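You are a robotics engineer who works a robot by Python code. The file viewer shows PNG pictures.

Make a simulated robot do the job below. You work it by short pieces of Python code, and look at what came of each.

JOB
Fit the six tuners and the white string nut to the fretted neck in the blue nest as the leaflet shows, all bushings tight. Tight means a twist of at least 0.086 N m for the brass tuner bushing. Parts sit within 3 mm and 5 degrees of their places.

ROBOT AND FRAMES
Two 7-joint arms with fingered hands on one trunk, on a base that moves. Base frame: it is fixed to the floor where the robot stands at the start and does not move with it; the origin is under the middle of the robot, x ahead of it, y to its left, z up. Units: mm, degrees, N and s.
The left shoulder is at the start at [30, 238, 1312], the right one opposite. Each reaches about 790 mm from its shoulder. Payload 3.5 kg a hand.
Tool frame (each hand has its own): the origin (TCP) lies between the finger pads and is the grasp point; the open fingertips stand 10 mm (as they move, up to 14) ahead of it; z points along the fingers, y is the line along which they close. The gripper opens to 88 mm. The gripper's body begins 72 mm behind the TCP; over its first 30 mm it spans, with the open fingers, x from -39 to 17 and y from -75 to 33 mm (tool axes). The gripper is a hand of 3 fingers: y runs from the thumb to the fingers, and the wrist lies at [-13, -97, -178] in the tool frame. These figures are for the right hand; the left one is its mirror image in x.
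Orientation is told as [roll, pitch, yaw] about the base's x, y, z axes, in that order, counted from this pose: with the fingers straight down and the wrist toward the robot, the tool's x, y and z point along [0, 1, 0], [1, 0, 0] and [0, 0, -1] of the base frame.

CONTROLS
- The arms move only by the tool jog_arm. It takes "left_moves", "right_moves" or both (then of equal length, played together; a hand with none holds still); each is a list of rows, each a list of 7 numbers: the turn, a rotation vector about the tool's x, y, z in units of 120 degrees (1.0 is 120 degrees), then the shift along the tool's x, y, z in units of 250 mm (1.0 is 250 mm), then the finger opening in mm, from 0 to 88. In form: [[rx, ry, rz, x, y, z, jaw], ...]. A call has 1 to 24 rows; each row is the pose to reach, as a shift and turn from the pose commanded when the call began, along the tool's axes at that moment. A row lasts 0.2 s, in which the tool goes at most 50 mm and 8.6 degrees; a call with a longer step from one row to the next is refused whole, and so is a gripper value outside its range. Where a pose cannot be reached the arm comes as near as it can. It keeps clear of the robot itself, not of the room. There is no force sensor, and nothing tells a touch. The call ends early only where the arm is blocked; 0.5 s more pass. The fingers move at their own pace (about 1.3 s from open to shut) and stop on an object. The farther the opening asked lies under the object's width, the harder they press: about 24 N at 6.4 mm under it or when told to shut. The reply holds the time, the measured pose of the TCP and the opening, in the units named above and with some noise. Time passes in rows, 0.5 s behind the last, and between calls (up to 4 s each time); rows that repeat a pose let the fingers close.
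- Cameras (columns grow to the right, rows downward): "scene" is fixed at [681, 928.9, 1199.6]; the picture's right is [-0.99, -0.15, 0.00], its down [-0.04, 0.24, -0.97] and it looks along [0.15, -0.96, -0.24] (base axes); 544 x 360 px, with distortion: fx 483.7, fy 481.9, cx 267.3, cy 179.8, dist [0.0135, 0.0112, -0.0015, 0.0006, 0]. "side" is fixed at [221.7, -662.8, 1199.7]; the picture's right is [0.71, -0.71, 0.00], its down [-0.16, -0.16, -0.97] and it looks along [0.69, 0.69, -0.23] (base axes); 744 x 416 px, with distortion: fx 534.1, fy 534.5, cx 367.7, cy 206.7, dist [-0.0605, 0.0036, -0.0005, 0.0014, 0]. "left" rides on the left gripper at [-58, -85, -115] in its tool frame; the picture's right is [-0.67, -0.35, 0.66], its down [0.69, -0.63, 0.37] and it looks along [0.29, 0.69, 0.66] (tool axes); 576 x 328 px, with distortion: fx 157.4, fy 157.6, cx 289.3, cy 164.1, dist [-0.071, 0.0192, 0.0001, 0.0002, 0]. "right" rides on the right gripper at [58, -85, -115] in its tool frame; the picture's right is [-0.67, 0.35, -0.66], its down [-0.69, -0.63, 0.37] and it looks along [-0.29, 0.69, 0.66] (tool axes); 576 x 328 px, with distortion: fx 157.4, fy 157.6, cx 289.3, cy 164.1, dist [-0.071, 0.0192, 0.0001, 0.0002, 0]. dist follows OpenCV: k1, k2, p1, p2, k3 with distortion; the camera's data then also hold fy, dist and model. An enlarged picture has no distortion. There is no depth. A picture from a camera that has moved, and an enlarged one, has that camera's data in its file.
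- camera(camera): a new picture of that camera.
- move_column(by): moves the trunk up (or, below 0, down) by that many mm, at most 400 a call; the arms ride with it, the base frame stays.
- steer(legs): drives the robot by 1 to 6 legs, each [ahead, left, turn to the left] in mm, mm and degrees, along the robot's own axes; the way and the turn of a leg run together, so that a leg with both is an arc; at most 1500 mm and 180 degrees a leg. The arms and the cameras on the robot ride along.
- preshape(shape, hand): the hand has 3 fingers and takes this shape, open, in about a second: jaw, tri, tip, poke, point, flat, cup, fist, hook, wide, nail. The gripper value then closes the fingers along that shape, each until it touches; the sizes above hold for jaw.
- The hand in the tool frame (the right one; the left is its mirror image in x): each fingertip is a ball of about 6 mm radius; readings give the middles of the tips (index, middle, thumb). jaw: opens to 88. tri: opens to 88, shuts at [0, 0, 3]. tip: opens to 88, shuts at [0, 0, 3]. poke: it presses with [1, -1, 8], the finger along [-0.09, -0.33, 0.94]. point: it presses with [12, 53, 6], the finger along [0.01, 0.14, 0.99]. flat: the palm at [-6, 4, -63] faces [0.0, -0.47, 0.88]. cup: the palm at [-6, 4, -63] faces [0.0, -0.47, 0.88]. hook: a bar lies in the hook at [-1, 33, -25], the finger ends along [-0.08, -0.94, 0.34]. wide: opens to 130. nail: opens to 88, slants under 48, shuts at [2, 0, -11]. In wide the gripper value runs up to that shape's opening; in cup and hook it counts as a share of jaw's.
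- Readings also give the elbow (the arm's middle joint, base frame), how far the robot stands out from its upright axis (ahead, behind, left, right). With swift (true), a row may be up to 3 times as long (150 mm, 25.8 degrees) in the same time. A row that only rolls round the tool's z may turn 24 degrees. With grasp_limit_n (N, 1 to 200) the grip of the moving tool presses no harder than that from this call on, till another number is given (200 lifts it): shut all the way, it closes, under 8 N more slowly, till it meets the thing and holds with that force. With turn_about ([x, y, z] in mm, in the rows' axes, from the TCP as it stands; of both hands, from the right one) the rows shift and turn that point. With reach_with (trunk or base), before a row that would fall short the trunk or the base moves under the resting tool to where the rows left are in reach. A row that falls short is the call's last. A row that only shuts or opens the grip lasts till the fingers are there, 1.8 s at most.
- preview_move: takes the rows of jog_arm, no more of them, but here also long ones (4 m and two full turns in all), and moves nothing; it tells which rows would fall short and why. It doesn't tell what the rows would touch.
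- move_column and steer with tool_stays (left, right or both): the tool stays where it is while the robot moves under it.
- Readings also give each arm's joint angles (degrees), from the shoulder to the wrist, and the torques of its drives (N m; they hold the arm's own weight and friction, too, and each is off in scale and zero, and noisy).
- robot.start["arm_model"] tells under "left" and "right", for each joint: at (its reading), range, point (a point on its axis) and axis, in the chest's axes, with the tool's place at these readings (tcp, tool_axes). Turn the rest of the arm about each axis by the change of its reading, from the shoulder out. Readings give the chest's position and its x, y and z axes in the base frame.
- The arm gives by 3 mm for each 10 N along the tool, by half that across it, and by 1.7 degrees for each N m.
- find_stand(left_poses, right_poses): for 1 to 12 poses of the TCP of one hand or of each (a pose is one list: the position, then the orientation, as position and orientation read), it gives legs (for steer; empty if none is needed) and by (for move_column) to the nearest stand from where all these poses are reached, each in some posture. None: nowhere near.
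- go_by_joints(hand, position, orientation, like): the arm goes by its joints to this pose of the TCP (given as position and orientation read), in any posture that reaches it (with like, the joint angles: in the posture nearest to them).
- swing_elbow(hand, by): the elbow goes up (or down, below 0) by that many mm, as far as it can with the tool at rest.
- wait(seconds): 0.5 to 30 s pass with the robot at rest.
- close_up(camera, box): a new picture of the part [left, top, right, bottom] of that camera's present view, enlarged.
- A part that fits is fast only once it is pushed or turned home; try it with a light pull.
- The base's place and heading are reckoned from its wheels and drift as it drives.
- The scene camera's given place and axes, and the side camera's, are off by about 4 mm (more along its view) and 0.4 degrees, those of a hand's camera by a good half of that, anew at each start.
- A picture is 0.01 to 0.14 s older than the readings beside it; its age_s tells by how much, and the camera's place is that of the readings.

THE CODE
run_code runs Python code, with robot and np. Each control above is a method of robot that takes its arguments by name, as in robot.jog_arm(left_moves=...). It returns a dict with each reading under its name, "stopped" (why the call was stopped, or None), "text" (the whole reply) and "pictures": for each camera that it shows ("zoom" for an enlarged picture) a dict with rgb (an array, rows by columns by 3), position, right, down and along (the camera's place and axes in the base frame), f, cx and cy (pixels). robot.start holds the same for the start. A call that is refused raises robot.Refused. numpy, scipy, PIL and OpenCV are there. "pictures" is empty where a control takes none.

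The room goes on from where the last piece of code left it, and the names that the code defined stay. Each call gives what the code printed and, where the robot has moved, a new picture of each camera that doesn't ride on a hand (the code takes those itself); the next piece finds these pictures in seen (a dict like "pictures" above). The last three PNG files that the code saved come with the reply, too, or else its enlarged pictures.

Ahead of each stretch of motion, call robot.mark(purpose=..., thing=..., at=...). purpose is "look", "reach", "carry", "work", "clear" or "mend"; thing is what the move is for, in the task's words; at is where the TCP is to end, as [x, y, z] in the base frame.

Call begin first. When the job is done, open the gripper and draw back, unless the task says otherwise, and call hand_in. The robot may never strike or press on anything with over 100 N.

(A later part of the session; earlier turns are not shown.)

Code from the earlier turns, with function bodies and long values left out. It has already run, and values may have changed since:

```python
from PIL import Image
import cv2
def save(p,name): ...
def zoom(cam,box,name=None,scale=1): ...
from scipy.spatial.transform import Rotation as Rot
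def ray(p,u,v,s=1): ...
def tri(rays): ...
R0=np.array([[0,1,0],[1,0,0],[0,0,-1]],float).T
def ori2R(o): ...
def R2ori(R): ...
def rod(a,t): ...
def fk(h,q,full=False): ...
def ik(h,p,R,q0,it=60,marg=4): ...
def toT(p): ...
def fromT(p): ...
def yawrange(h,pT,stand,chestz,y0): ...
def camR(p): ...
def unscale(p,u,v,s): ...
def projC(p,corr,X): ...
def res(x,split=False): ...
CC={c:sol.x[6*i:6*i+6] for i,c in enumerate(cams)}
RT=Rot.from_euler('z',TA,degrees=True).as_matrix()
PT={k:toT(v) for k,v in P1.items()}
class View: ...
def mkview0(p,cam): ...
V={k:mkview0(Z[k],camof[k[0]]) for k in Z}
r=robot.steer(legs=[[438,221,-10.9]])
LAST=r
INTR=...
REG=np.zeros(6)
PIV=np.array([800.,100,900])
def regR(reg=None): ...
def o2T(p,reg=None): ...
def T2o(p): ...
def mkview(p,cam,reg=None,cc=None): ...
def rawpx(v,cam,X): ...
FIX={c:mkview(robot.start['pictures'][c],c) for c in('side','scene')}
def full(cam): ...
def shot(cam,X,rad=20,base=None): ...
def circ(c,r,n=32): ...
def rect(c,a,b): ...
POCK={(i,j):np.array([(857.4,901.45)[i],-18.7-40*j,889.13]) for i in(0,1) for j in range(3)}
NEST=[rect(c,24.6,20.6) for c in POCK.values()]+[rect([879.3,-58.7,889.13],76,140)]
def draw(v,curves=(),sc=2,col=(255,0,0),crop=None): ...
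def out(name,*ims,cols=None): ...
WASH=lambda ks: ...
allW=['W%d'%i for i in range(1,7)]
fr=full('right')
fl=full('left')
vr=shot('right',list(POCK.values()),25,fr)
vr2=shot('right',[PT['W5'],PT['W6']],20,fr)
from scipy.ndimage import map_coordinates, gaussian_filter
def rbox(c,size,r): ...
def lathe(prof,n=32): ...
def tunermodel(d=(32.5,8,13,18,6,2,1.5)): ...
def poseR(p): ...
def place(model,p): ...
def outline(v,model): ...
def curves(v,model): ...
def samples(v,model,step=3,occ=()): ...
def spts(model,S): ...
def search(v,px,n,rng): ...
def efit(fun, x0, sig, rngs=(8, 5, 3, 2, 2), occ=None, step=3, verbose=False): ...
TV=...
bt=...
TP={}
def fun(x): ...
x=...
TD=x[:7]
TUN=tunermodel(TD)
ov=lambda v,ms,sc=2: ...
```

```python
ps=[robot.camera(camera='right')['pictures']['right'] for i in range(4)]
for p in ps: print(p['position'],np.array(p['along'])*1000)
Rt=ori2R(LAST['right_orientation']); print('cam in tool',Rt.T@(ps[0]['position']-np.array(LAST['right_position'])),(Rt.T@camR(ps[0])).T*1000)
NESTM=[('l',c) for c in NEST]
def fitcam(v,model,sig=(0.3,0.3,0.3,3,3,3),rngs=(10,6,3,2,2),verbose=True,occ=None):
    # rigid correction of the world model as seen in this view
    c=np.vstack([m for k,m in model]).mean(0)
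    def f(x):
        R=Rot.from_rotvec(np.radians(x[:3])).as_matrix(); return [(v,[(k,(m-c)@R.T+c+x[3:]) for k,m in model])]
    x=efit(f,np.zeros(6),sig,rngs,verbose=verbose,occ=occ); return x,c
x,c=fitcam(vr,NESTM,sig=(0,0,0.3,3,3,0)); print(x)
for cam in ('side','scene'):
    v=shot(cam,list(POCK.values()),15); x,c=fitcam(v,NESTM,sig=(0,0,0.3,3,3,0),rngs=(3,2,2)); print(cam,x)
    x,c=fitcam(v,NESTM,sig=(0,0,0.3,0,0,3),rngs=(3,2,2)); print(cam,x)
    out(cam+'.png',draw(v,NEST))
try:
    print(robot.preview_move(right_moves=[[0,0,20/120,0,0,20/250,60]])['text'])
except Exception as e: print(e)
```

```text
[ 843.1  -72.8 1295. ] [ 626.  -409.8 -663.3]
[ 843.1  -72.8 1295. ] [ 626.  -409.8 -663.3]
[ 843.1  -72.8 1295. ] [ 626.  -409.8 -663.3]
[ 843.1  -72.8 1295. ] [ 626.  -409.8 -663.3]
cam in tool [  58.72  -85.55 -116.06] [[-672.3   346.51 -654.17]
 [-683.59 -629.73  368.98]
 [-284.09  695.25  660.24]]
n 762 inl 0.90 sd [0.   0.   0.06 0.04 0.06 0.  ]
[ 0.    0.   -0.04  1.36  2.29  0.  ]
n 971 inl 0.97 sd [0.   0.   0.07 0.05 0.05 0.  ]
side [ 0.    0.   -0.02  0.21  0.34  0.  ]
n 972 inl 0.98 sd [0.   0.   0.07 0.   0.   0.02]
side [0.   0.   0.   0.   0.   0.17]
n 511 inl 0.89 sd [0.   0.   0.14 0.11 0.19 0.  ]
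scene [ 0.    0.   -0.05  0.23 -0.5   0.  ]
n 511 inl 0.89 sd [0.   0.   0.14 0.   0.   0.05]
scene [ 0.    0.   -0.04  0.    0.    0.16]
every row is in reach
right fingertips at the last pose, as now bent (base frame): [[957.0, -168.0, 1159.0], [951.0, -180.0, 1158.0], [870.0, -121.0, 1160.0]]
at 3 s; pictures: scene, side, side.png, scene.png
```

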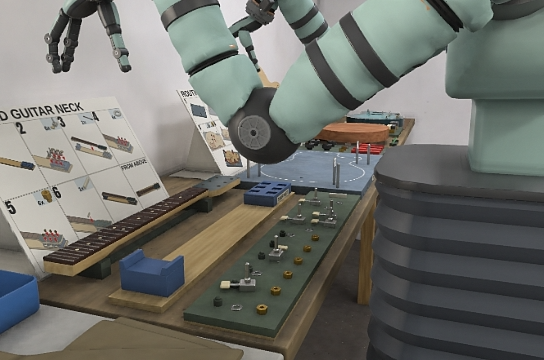

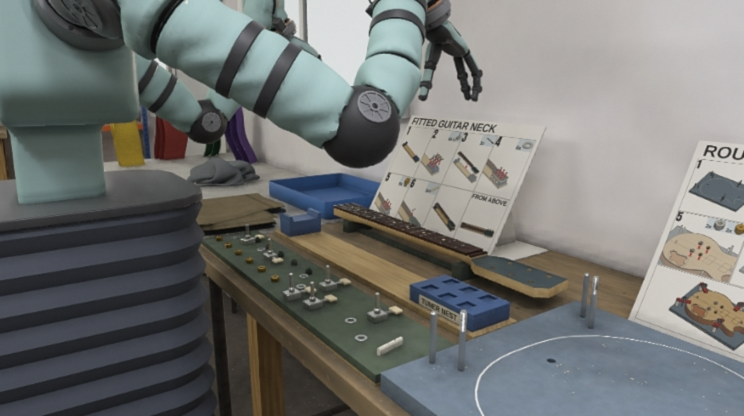

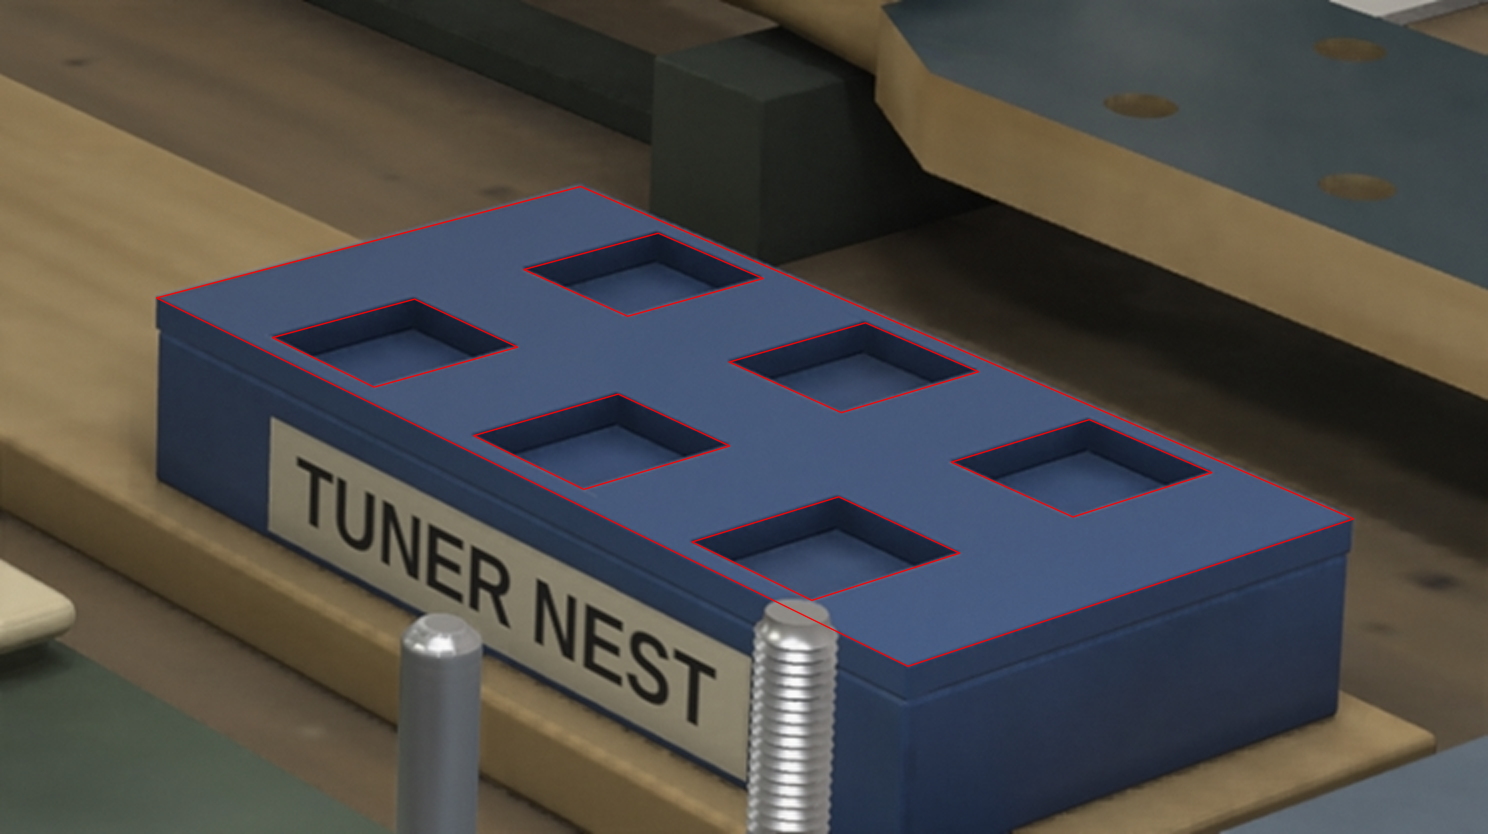

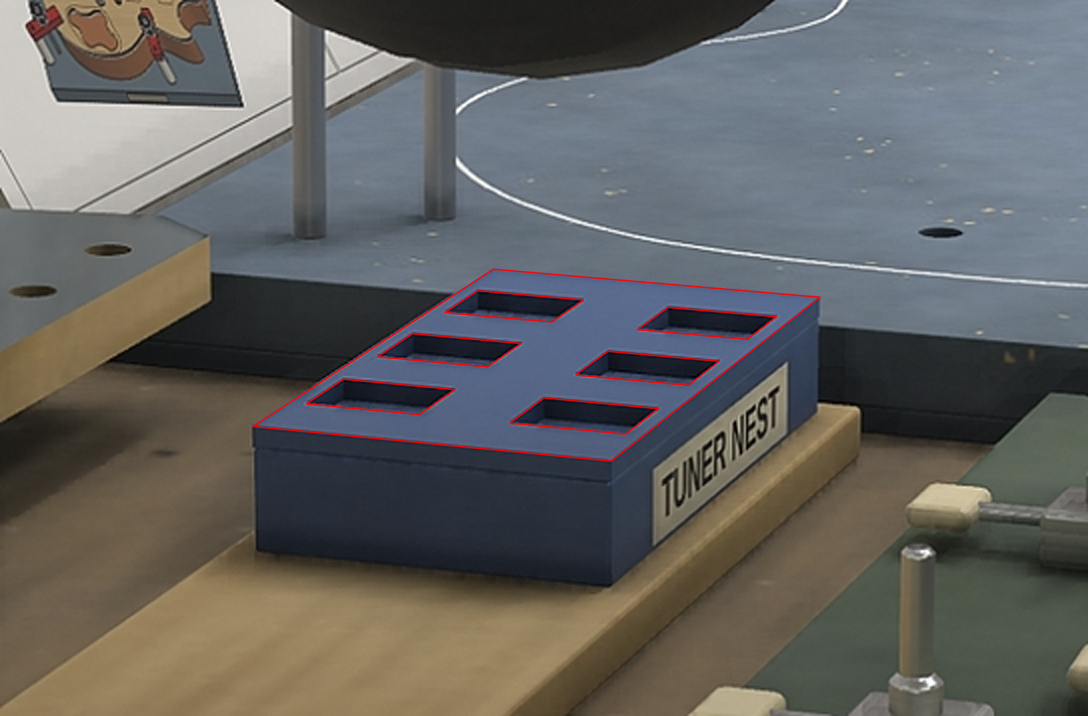

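```python
from scipy.ndimage import gaussian_filter1d
for k in POCK: POCK[k]+=np.array([0.05,0,0.17])
NEST=[rect(c,24.6,20.6) for c in POCK.values()]+[rect([879.35,-58.7,889.3],76,140)]; NESTM=[('l',c) for c in NEST]
REG[3:5]=[-1.4,-2.3]
def p2R(p): return poseR(p)@R0          # p=[x,y,z,tiltx,tilty,yaw] in bench frame
def R2p(pos,R,yaw0=0):
    M=R@R0.T; z=M[:,2]; ax=np.cross([0,0,1],z); n=np.linalg.norm(ax); rv=ax/n*np.arctan2(n,z[2]) if n>1e-9 else np.zeros(3)
    Y=Rot.from_rotvec(-rv).as_matrix()@M; y=np.degrees(np.arctan2(Y[1,0],Y[0,0])); y=(y-yaw0+180)%360-180+yaw0
    return np.r_[pos,np.degrees(rv[:2]),y]
def meas(h,r=None,yaw0=None):
    r=r or LAST
    return R2p(o2T(r[h+'_position']),regR()@RT.T@ori2R(r[h+'_orientation']),CMD[h][5] if yaw0 is None else yaw0)
CMD={h:meas(h,yaw0=0) for h in('left','right')}; JAW={'left':88.,'right':88.}; LOG=[]
print(CMD)
def plan(starts,wps,sig=0.13,wmax=80):
    # starts: list of 7-vectors; wps: list of (list of 7-vectors, speed mm/s[, min time])
    A=[np.concatenate(starts)]; t=[0]
    for w in wps:
        B=np.concatenate(w[0]); d=(B-A[-1]).reshape(-1,7)
        T=max(np.linalg.norm(d[:,:3],axis=1).max()/w[1],np.abs(d[:,5]).max()/wmax,np.linalg.norm(d[:,3:5],axis=1).max()/30,w[2] if len(w)>2 else 0.05)
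        A.append(B); t.append(t[-1]+T)
    pad=1.6*sig; n=max(1,int(np.ceil((t[-1]+2*pad)/0.2-0.3))); tt=np.arange(-1.5,t[-1]+1.5,0.01)
    D=np.array([np.interp(tt,t,a) for a in np.array(A).T]).T; D=gaussian_filter1d(D,sig/0.01,axis=0,mode='nearest')
    ts=np.linspace(-pad,t[-1]+pad,n+1)[1:]; P=np.array([np.interp(ts,tt,a) for a in D.T]).T; P[-1]=A[-1]
    return P
def rowsof(c,P):
    Rc=p2R(c)
    return [list(map(float,np.r_[np.degrees(Rot.from_matrix(Rc.T@p2R(p)).as_rotvec())/120,Rc.T@(p[:3]-c[:3])/250,np.clip(p[6],0,88)])) for p in P]
def play(hands,P,quiet=False,**kw):
    global LAST
    i=0
    while i<len(P):
        n=min(24,len(P)-i)
        for j in range(n):   # keep each call's turn under 175 degrees
            if any(abs(P[i+j,7*a+5]-CMD[h][5])>175 for a,h in enumerate(hands)): n=j; break
        Q=P[i:i+n]
        r=robot.jog_arm(**{h+'_moves':rowsof(CMD[h],Q[:,7*a:7*a+7]) for a,h in enumerate(hands)},**kw); LAST=r
        for a,h in enumerate(hands):
            CMD[h]=Q[-1,7*a:7*a+6].copy(); JAW[h]=Q[-1,7*a+6]; LOG.append((h,CMD[h].copy(),meas(h),r))
        i+=n
        bad=r['stopped'] or any(np.linalg.norm(meas(h)[:3]-CMD[h][:3])>8 for h in hands)
        if bad: print('STOP',r['text']); raise RuntimeError('stopped')
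    if not quiet:
        for h in hands: print('t',r['time'],h,'cmd',CMD[h],'meas-cmd',meas(h)-CMD[h],'open',r[h+'_opening'],'elbow',o2T(r[h+'_elbow']).round(),'q',np.round(r[h+'_joint angles']))
    return r
def W(p,jaw): return np.r_[p,jaw]
def PS(x,y,z,yaw,tx=0,ty=0): return np.array([x,y,z,tx,ty,yaw],float)
def go(h,wps,sig=0.13,wmax=80,dry=False,**kw):
    P=plan([W(CMD[h],JAW[h])],[([W(w[0],w[1])],)+tuple(w[2:]) for w in wps],sig,wmax)
    if dry: 
        idx=np.unique(np.linspace(0,len(P)-1,min(24,len(P))).round().astype(int)); return robot.preview_move(**{h+'_moves':rowsof(CMD[h],P[idx])})['text']
    return play([h],P,**kw)
def mark(purpose,thing,p): robot.mark(purpose=purpose,thing=thing,at=[float(a) for a in T2o(p[:3]).round()])
def up(p,dz): q=np.array(p,float); q[2]+=dz; return q
tgt=PS(750,-27,930,0)
wps=[(up(tgt,70),26,200),(tgt,26,100)]
print(go('right',wps,dry=True))
mark('reach','tuner',tgt); r=go('right',wps)
print(r['right_fingertips'],r['chest position'],r['chest axes'])
```

```text
{'left': array([ 927.69,  498.07, 1188.  ,    0.1 ,    0.2 ,    0.1 ]), 'right': array([ 925.25,   28.48, 1178.6 ,   -0.1 ,    0.3 ,    0.2 ])}
every row is in reach
right fingertips at the last pose, as now bent (base frame): [[780.0, -172.0, 930.0], [778.0, -186.0, 929.0], [682.0, -158.0, 931.0]]
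t 6.8 right cmd [750. -27. 930.   0.   0.   0.] meas-cmd [-3.01 -1.18  2.8   0.2  -0.1   0.1 ] open 25.7 elbow [ 381. -120. 1044.] q [-14.  29.  -5. 130.  42. -87.  44.]
[[5.0, 18.4, 3.3], [-9.3, 19.1, 3.3], [0.2, -19.6, 4.1]] [438.2, 184.8, 1305.2] [[0.9819, -0.1888, -0.0176], [0.1888, 0.982, 0.0005], [0.0172, -0.0039, 0.9998]]
at 7 s; pictures: scene, side
```

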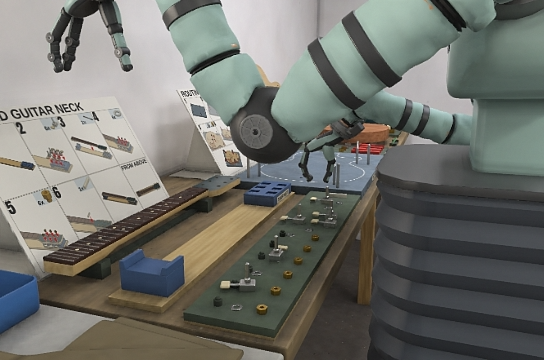

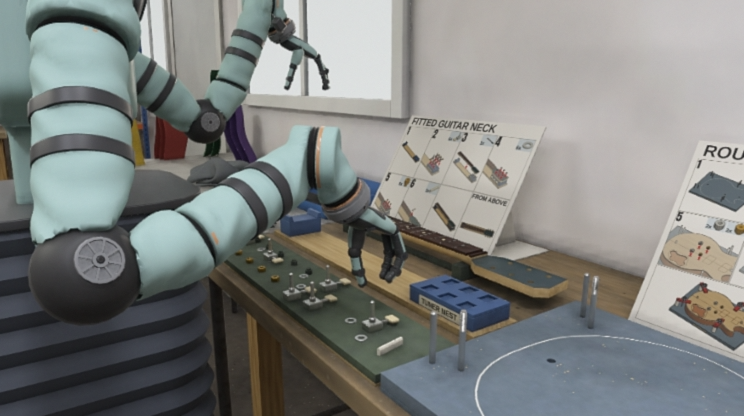

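```python
print(LAST['robot x, y, heading'])
def ball(c,r=6): return ('h',np.vstack([circ(np.array(c)+[0,0,r*np.sin(a)],r*np.cos(a),24)[:-1] for a in np.radians(np.arange(-80,81,16))]))
def tips(h='right',p=None):
    p=meas(h) if p is None else p
    return [ball(p[:3]+p2R(p)@np.array(t)) for t in LAST[h+'_fingertips']]
m=meas('right'); c=[m[:3],TP['T6'][:3]+[0,0,10]]
fr=full('right'); vs=[shot('side',c,25),shot('scene',c,25),shot('right',c,25,fr)]
for n,v in zip('abc',vs): out(n+'.png',ov(v,[tips(),place(TUN,TP['T6'])]))
```

```text
[455.2, 182.3, -10.9]
at 7 s; pictures: a.png, b.png, c.png
```

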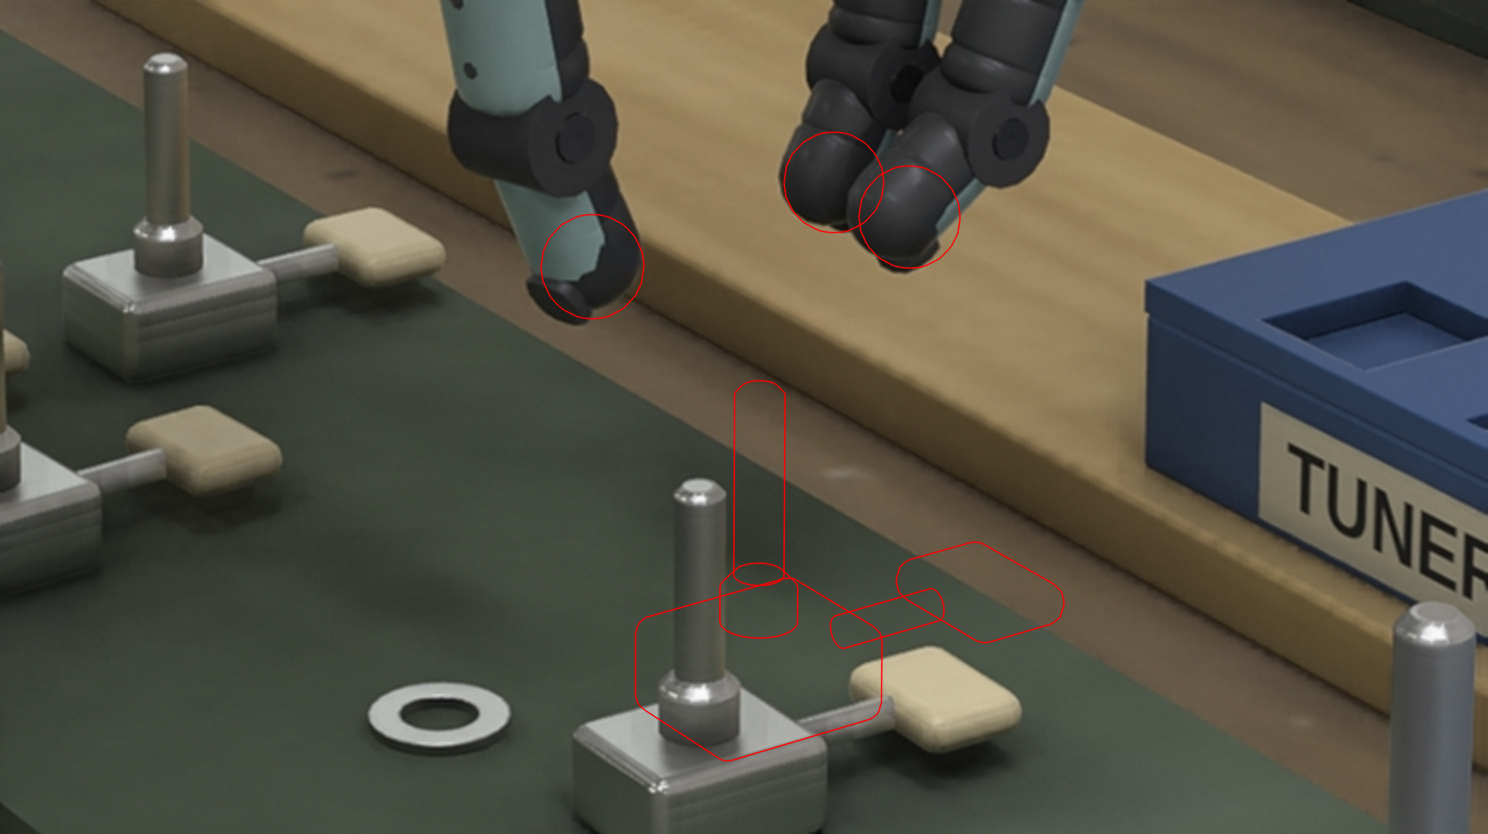

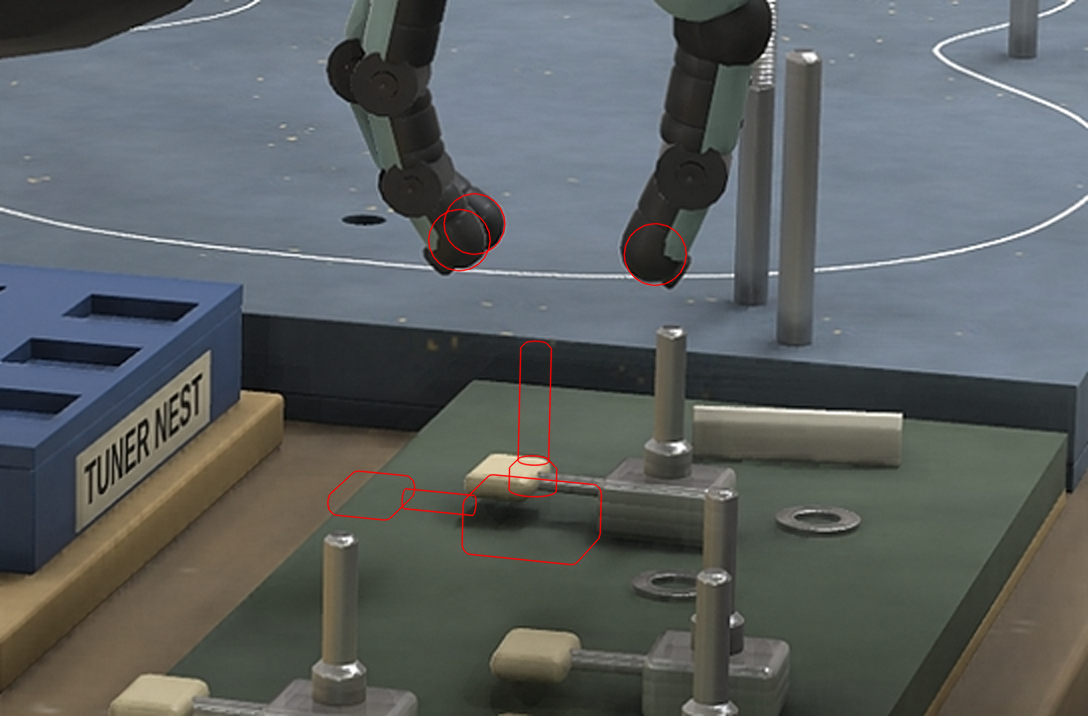

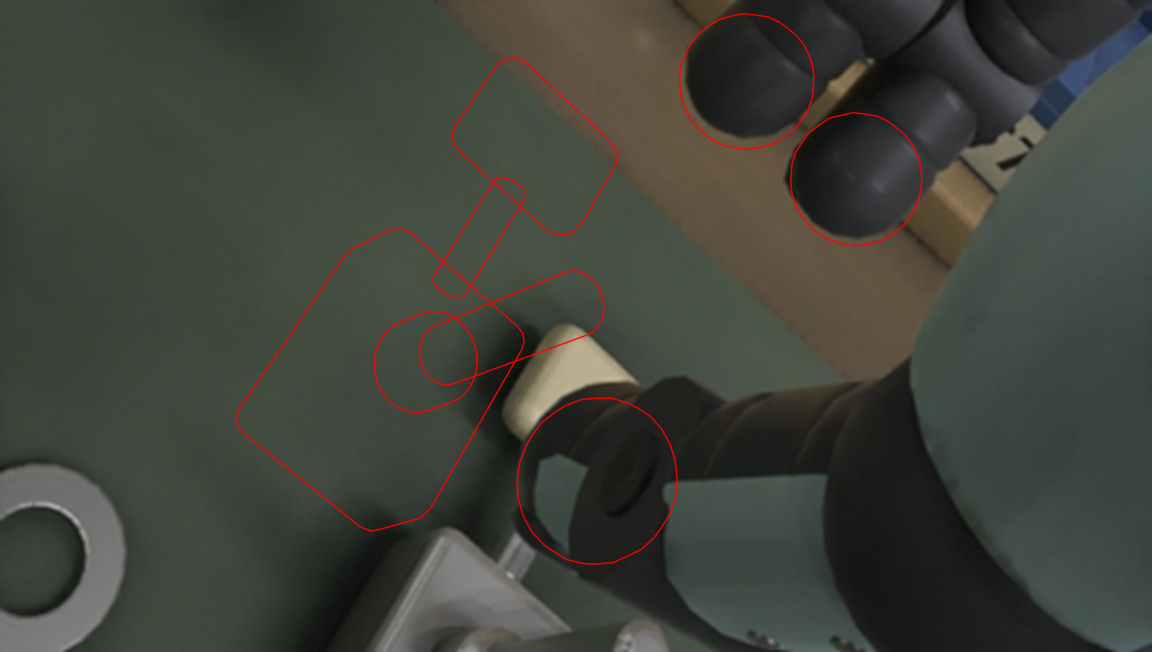

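```python
x,e=tri([vs[0].ray(699,487,2),vs[1].ray(671,330,2)]); print(x,e)
p=np.r_[x[:2],866.6,0,0,0]
def fitpart(model,p0,views,sig=(2,2,2,3,3,5),rngs=(8,5,3,2,2),occ=None,verbose=True):
    return efit(lambda x:[(v,place(model,x)) for v in views],p0,sig,rngs,occ=occ,verbose=verbose)
v2=[shot('side',p[:3]+[0,0,20],25),shot('scene',p[:3]+[0,0,20],25)]
p=fitpart(TUN,p,v2,sig=(2,2,0.2,0,0,5)); print(p); TP['T6']=p
allm=[place(TUN,TP[k]) for k in TP]+[[('l',c) for c in WASH(allW)]]
va=shot('side',[PT['W6'],PT['T5'],PT['T3'],PT['nutA'],PT['W3']],15); vb=shot('scene',[PT['W6'],PT['B1'],PT['T1'],PT['nutB']],15)
out('a.png',ov(va,allm,2)); out('b.png',ov(vb,allm,2))
```

```text
[728.3  -48.63 908.29] [np.float64(0.02610017963865164), np.float64(0.026100179638799615)]
n 400 inl 0.80 sd [0.08 0.12 0.06 0.   0.   0.31]
[728.21 -48.98 866.57   0.     0.    -1.97]
at 7 s; pictures: a.png, b.png
```

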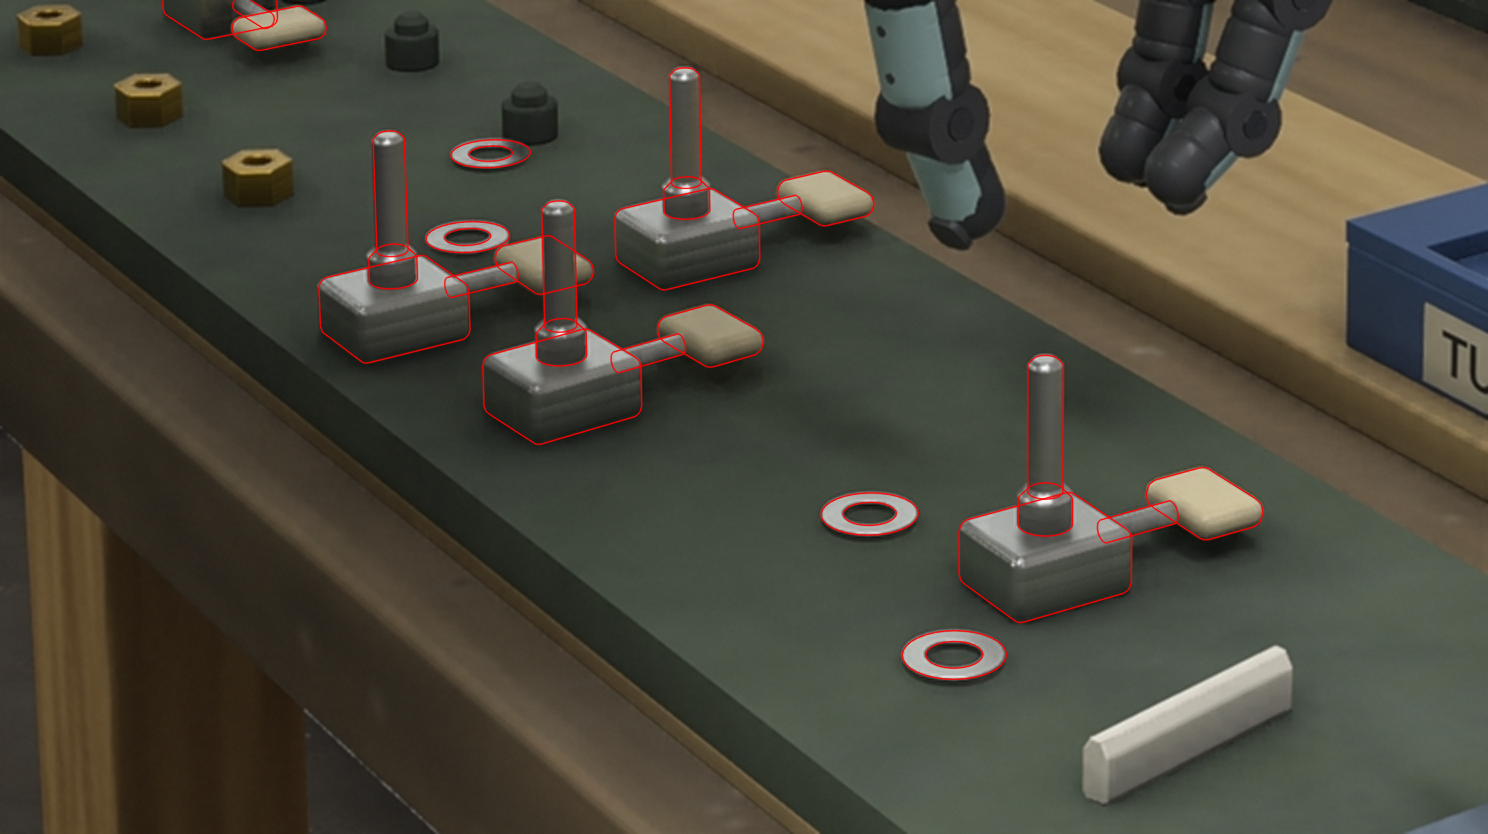

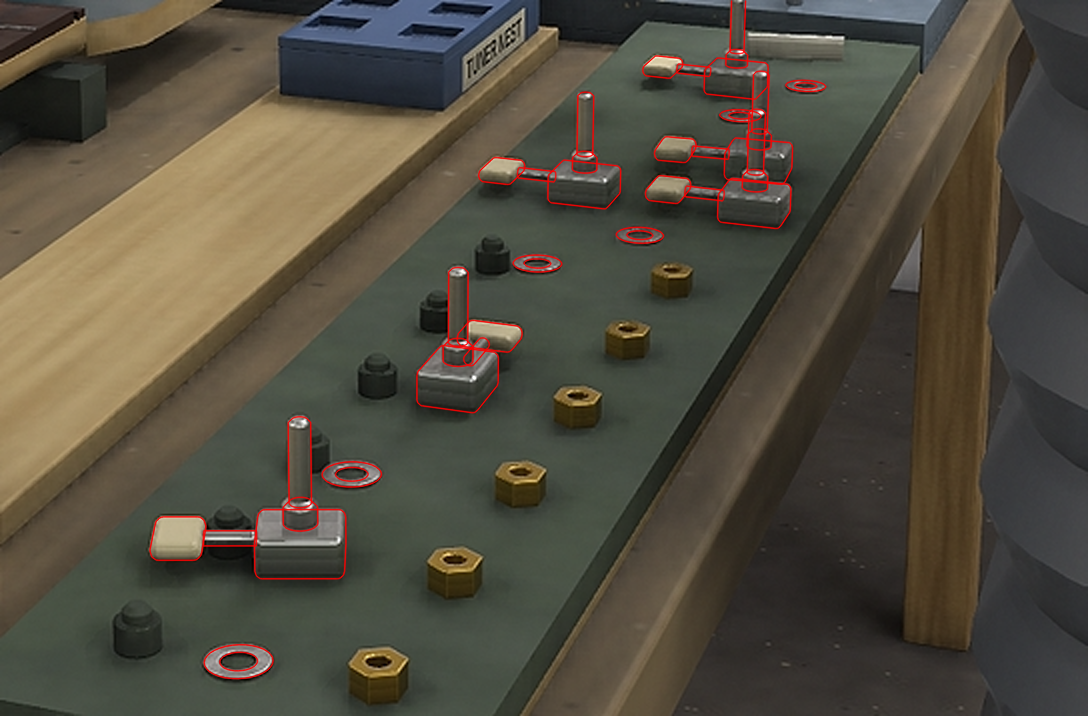

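```python
def off(h='right'): return meas(h)-CMD[h]
def tcp_for(pt,tool_pt,yaw,tx=0,ty=0):
    p=PS(0,0,0,yaw,tx,ty); p[:3]=np.array(pt[:3])-p2R(p)@np.array(tool_pt); return p
GP=[-2.1,1.2,3.6]
tgt=tcp_for(TP['T6'][:3]+[0,0,28],GP,0); o=off(); o[3:]=0
mark('reach','tuner',tgt)
r=go('right',[(up(tgt-o,26),20,80),(tgt-o,14,60)])
print(tgt,meas('right'),r['right_fingertips'])
def three(c,rad=20,h='right'):
    return [shot('side',c,rad),shot('scene',c,rad),shot(h,c,rad)]
def crop(v,ms,c,rad,size=500):
    px=v.proj(c)[0]; rp=rad*v.f/((np.array(c)-v.o)@v.R[:,2]); s=size/(2*rp)
    M=np.array([[s,0,size/2-s*px[0]],[0,s,size/2-s*px[1]]]); im=cv2.warpAffine(v.rgb,M,(size,size),flags=cv2.INTER_CUBIC)
    im=(255*(im/255.)**0.8).astype(np.uint8)
    for m in ms:
        for cu in curves(v,m):
            q=v.proj(cu)*s+M[:,2]
            if np.abs(q).max()<1e5: cv2.polylines(im,[np.round(q*16).astype(np.int32)],False,(255,0,0),1,cv2.LINE_AA,4)
    return im
def show(vs,ms,c,rad=30,name='a.png',size=500): out(name,*[crop(v,ms,c,rad,size) for v in vs])
c=TP['T6'][:3]+[0,0,22]; vs=three(c,24); show(vs,[tips(),place(TUN,TP['T6'])],c)
```

```text
t 8.5 right cmd [730.02 -45.7  895.37   0.     0.     0.  ] meas-cmd [-2.39  0.72  1.83  0.2  -0.1   0.1 ] open 12.6 elbow [ 351. -123. 1052.] q [-19.  30.  -5. 126.  39. -76.  38.]
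[727.01 -46.88 898.17   0.     0.     0.  ] [727.64 -44.98 897.2    0.2   -0.1    0.1 ] [[4.6, 12.0, 2.8], [-9.3, 13.6, 2.5], [-0.1, -9.3, 2.6]]
at 8 s; pictures: scene, side, a.png
```

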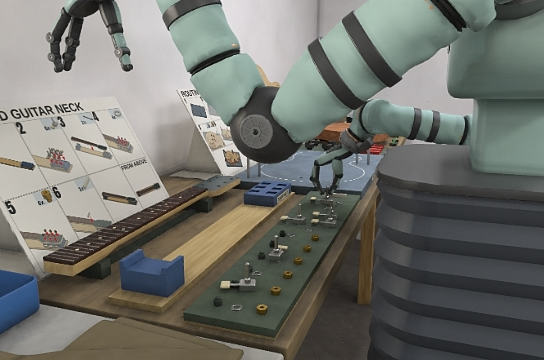

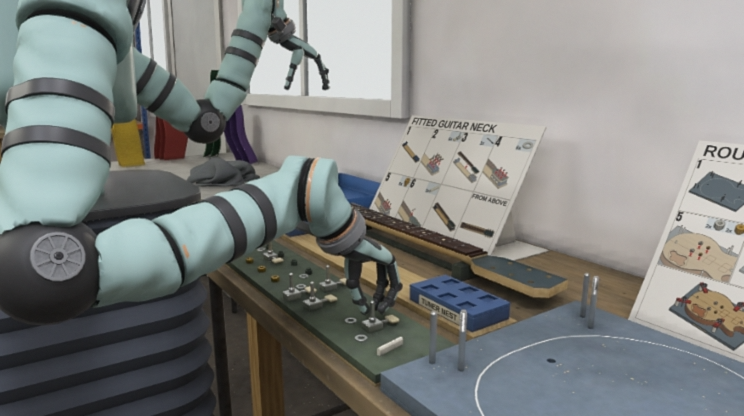

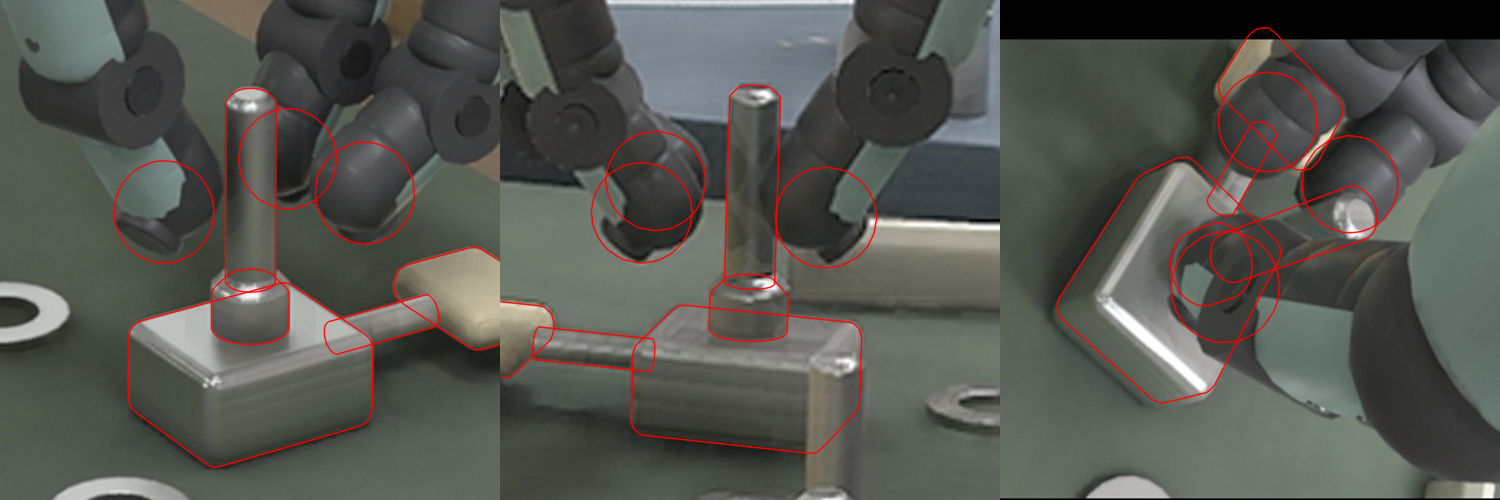

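```python
def capsule(a,b,r): return ('h',np.vstack([ball(a,r)[1],ball(b,r)[1]]))
def fingers(h='right',p=None,r=7.5):
    p=meas(h) if p is None else p; R=p2R(p); res=[]
    for i,t in enumerate(LAST[h+'_fingertips']):
        t=np.array(t); s=-1 if i==2 else 1
        a=t+[0,s*8,-13]; b=t+[0,s*14,-40]
        res+= [capsule(p[:3]+R@t,p[:3]+R@a,r),capsule(p[:3]+R@a,p[:3]+R@b,r+1.5)]
    return res
p=fitpart(TUN,TP['T6'],vs[2:],sig=(2,2,0.01,0,0,1),occ=lambda v:fingers()); print(p-TP['T6'])
p=fitpart(TUN,TP['T6'],vs[2:],sig=(2,2,2,0,0,1),occ=lambda v:fingers()); print(p-TP['T6'])
m=meas('right'); print('post in tool',p2R(m).T@(p[:3]+[0,0,28]-m[:3]))
v=vs[2]; print('cam in tool',p2R(m).T@(v.o-m[:3]))
print((Rot.from_matrix(p2R(m).T@v.R)).as_rotvec(degrees=True), Rot.from_matrix(p2R(meas('right',LOG[0][3])).T@fr.R).as_rotvec(degrees=True), p2R(meas('right',LOG[0][3])).T@(fr.o-meas('right',LOG[0][3])[:3]))
show(vs,[tips(),place(TUN,p)],c)
```

```text
n 137 inl 0.83 sd [0.06 0.06 0.01 0.   0.   0.23]
[-1.01  0.07  0.    0.    0.    0.13]
n 137 inl 0.84 sd [0.3  0.22 0.55 0.   0.   0.23]
[-1.13  0.15  0.22  0.    0.    0.17]
post in tool [-3.86 -0.57  2.39]
cam in tool [  59.21  -82.99 -113.38]
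[-41.45  46.66 130.93] [-41.43  46.81 130.89] [  59.05  -81.73 -112.19]
at 8 s; pictures: a.png
```

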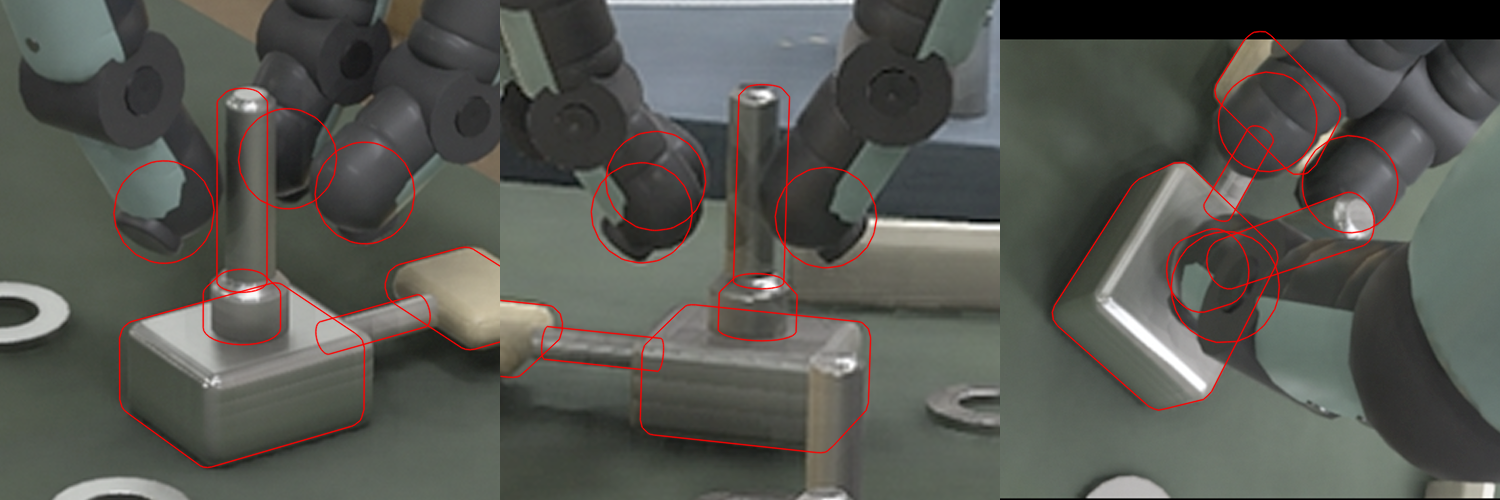

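```python
mark('reach','tuner',tgt)
c1=CMD['right']+[-1.2,-1.6,0.5,0,0,0]
P=np.array([W(c1,JAW['right']),W(c1,0)])
r=play(['right'],P,grasp_limit_n=12)
print(r['right_fingertips'])
vs=three(c,24)
p=fitpart(TUN,TP['T6'],vs[:2],occ=lambda v:fingers()); print(p)
show(vs,[tips(),place(TUN,p)],c)
```

```text
t 10.0 right cmd [728.82 -47.3  895.87   0.     0.     0.  ] meas-cmd [-2.66  1.02  1.93  0.1  -0.1   0.1 ] open 0.6 elbow [ 350. -123. 1056.] q [-20.  30.  -5. 126.  39. -76.  38.]
[[4.7, 2.8, 1.9], [-10.0, 5.2, 1.8], [1.6, -0.6, 0.6]]
n 303 inl 0.19 sd [0.2  0.31 0.15 1.17 0.56 1.05]
[729.75 -48.25 866.12  -0.38  -0.17  -2.9 ]
at 10 s; pictures: scene, side, a.png
```

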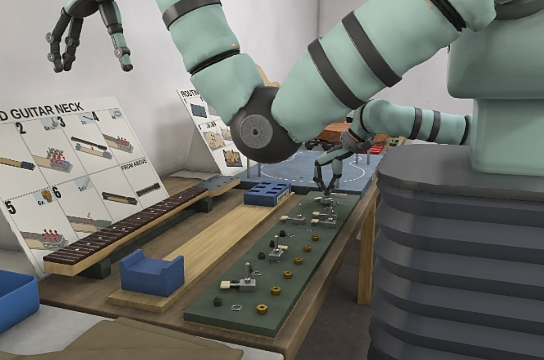

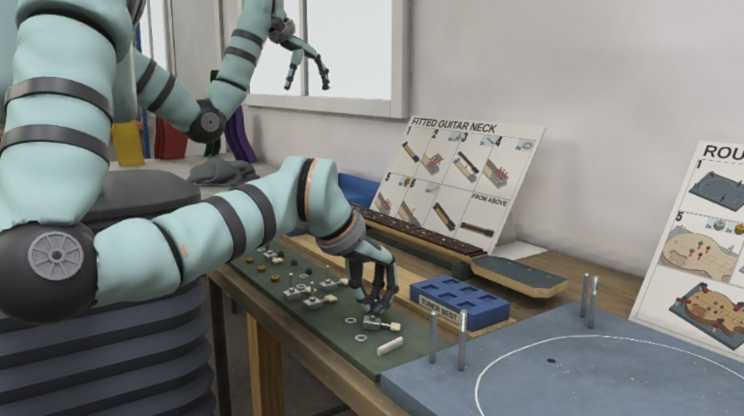

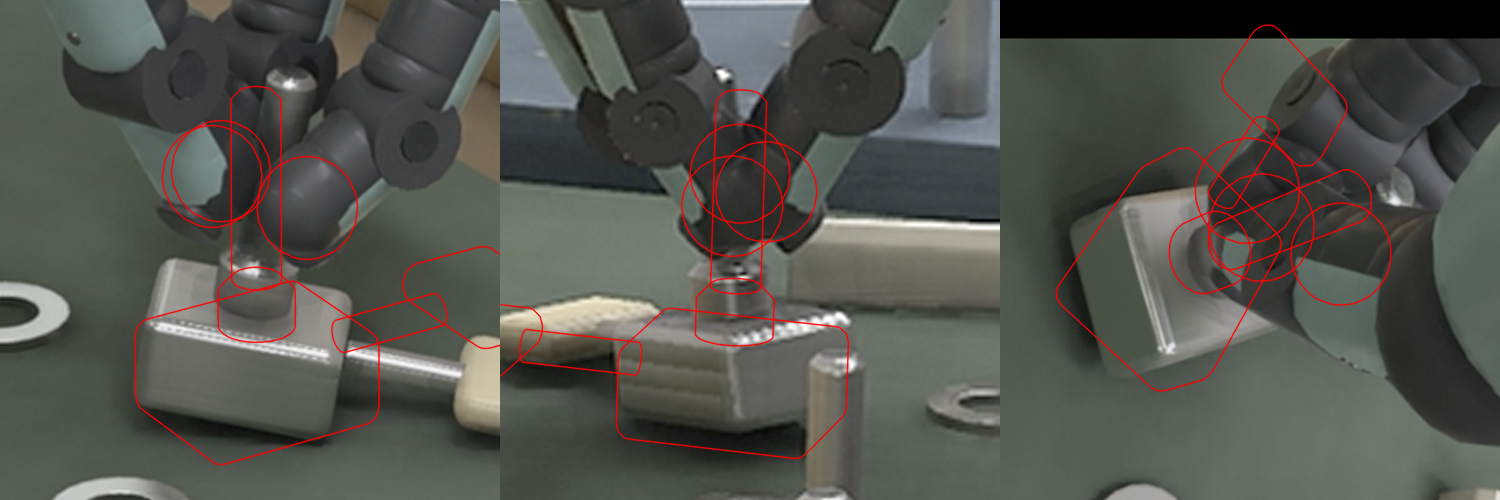

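```python
mark('mend','tuner',tgt)
c1=CMD['right']
r=play(['right'],np.array([W(c1,6),W(c1,14),W(c1,28)]))
print(r['right_fingertips'])
vs=three(c,30)
show(vs,[tips()],c,40)
```

```text
t 11.9 right cmd [728.82 -47.3  895.87   0.     0.     0.  ] meas-cmd [-2.66  1.02  1.93  0.1  -0.1   0.1 ] open 34.5 elbow [ 350. -123. 1056.] q [-20.  30.  -5. 126.  39. -76.  38.]
[[4.1, 25.8, 3.2], [-8.8, 25.1, 3.6], [0.1, -21.7, 2.4]]
at 13 s; pictures: scene, side, a.png
```

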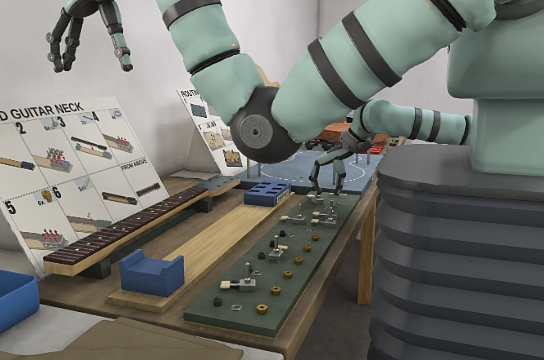

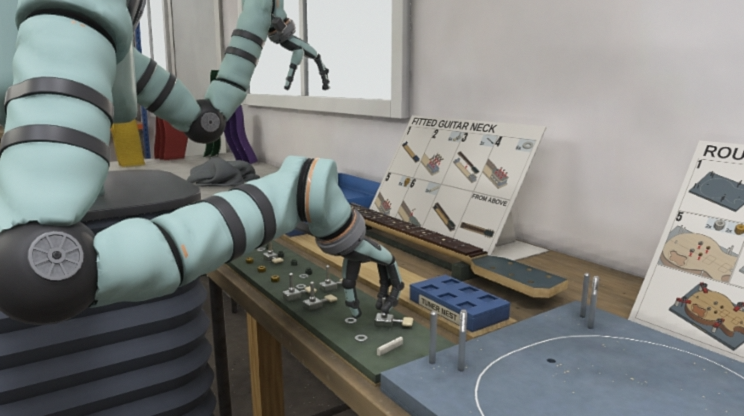

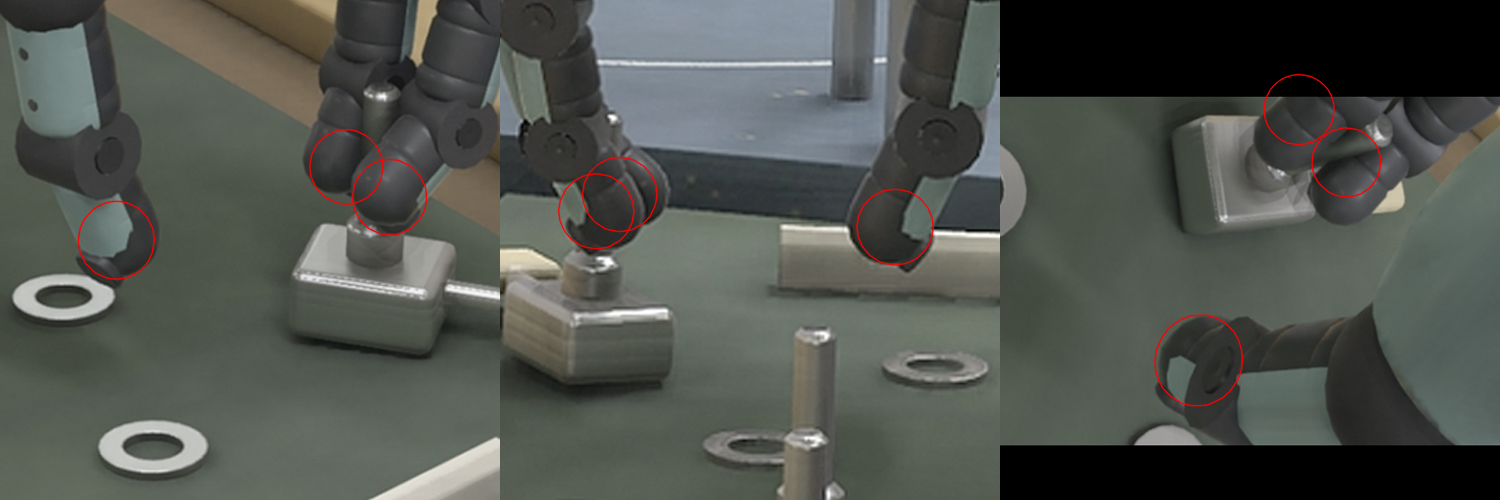

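```python
c=np.array([748,-49,890.]); vs=three(c,22)
p=np.r_[748,-47,866.6,0,0,-40]
x,e=tri([vs[0].ray(*vs[0].proj(c)[0]),vs[1].ray(*vs[1].proj(c)[0])])
for n,v in zip('abc',vs): out(n+'.png',(255*(draw(v,sc=2)/255.)**0.7).astype(np.uint8))
```

```text
at 13 s; pictures: a.png, b.png, c.png
```

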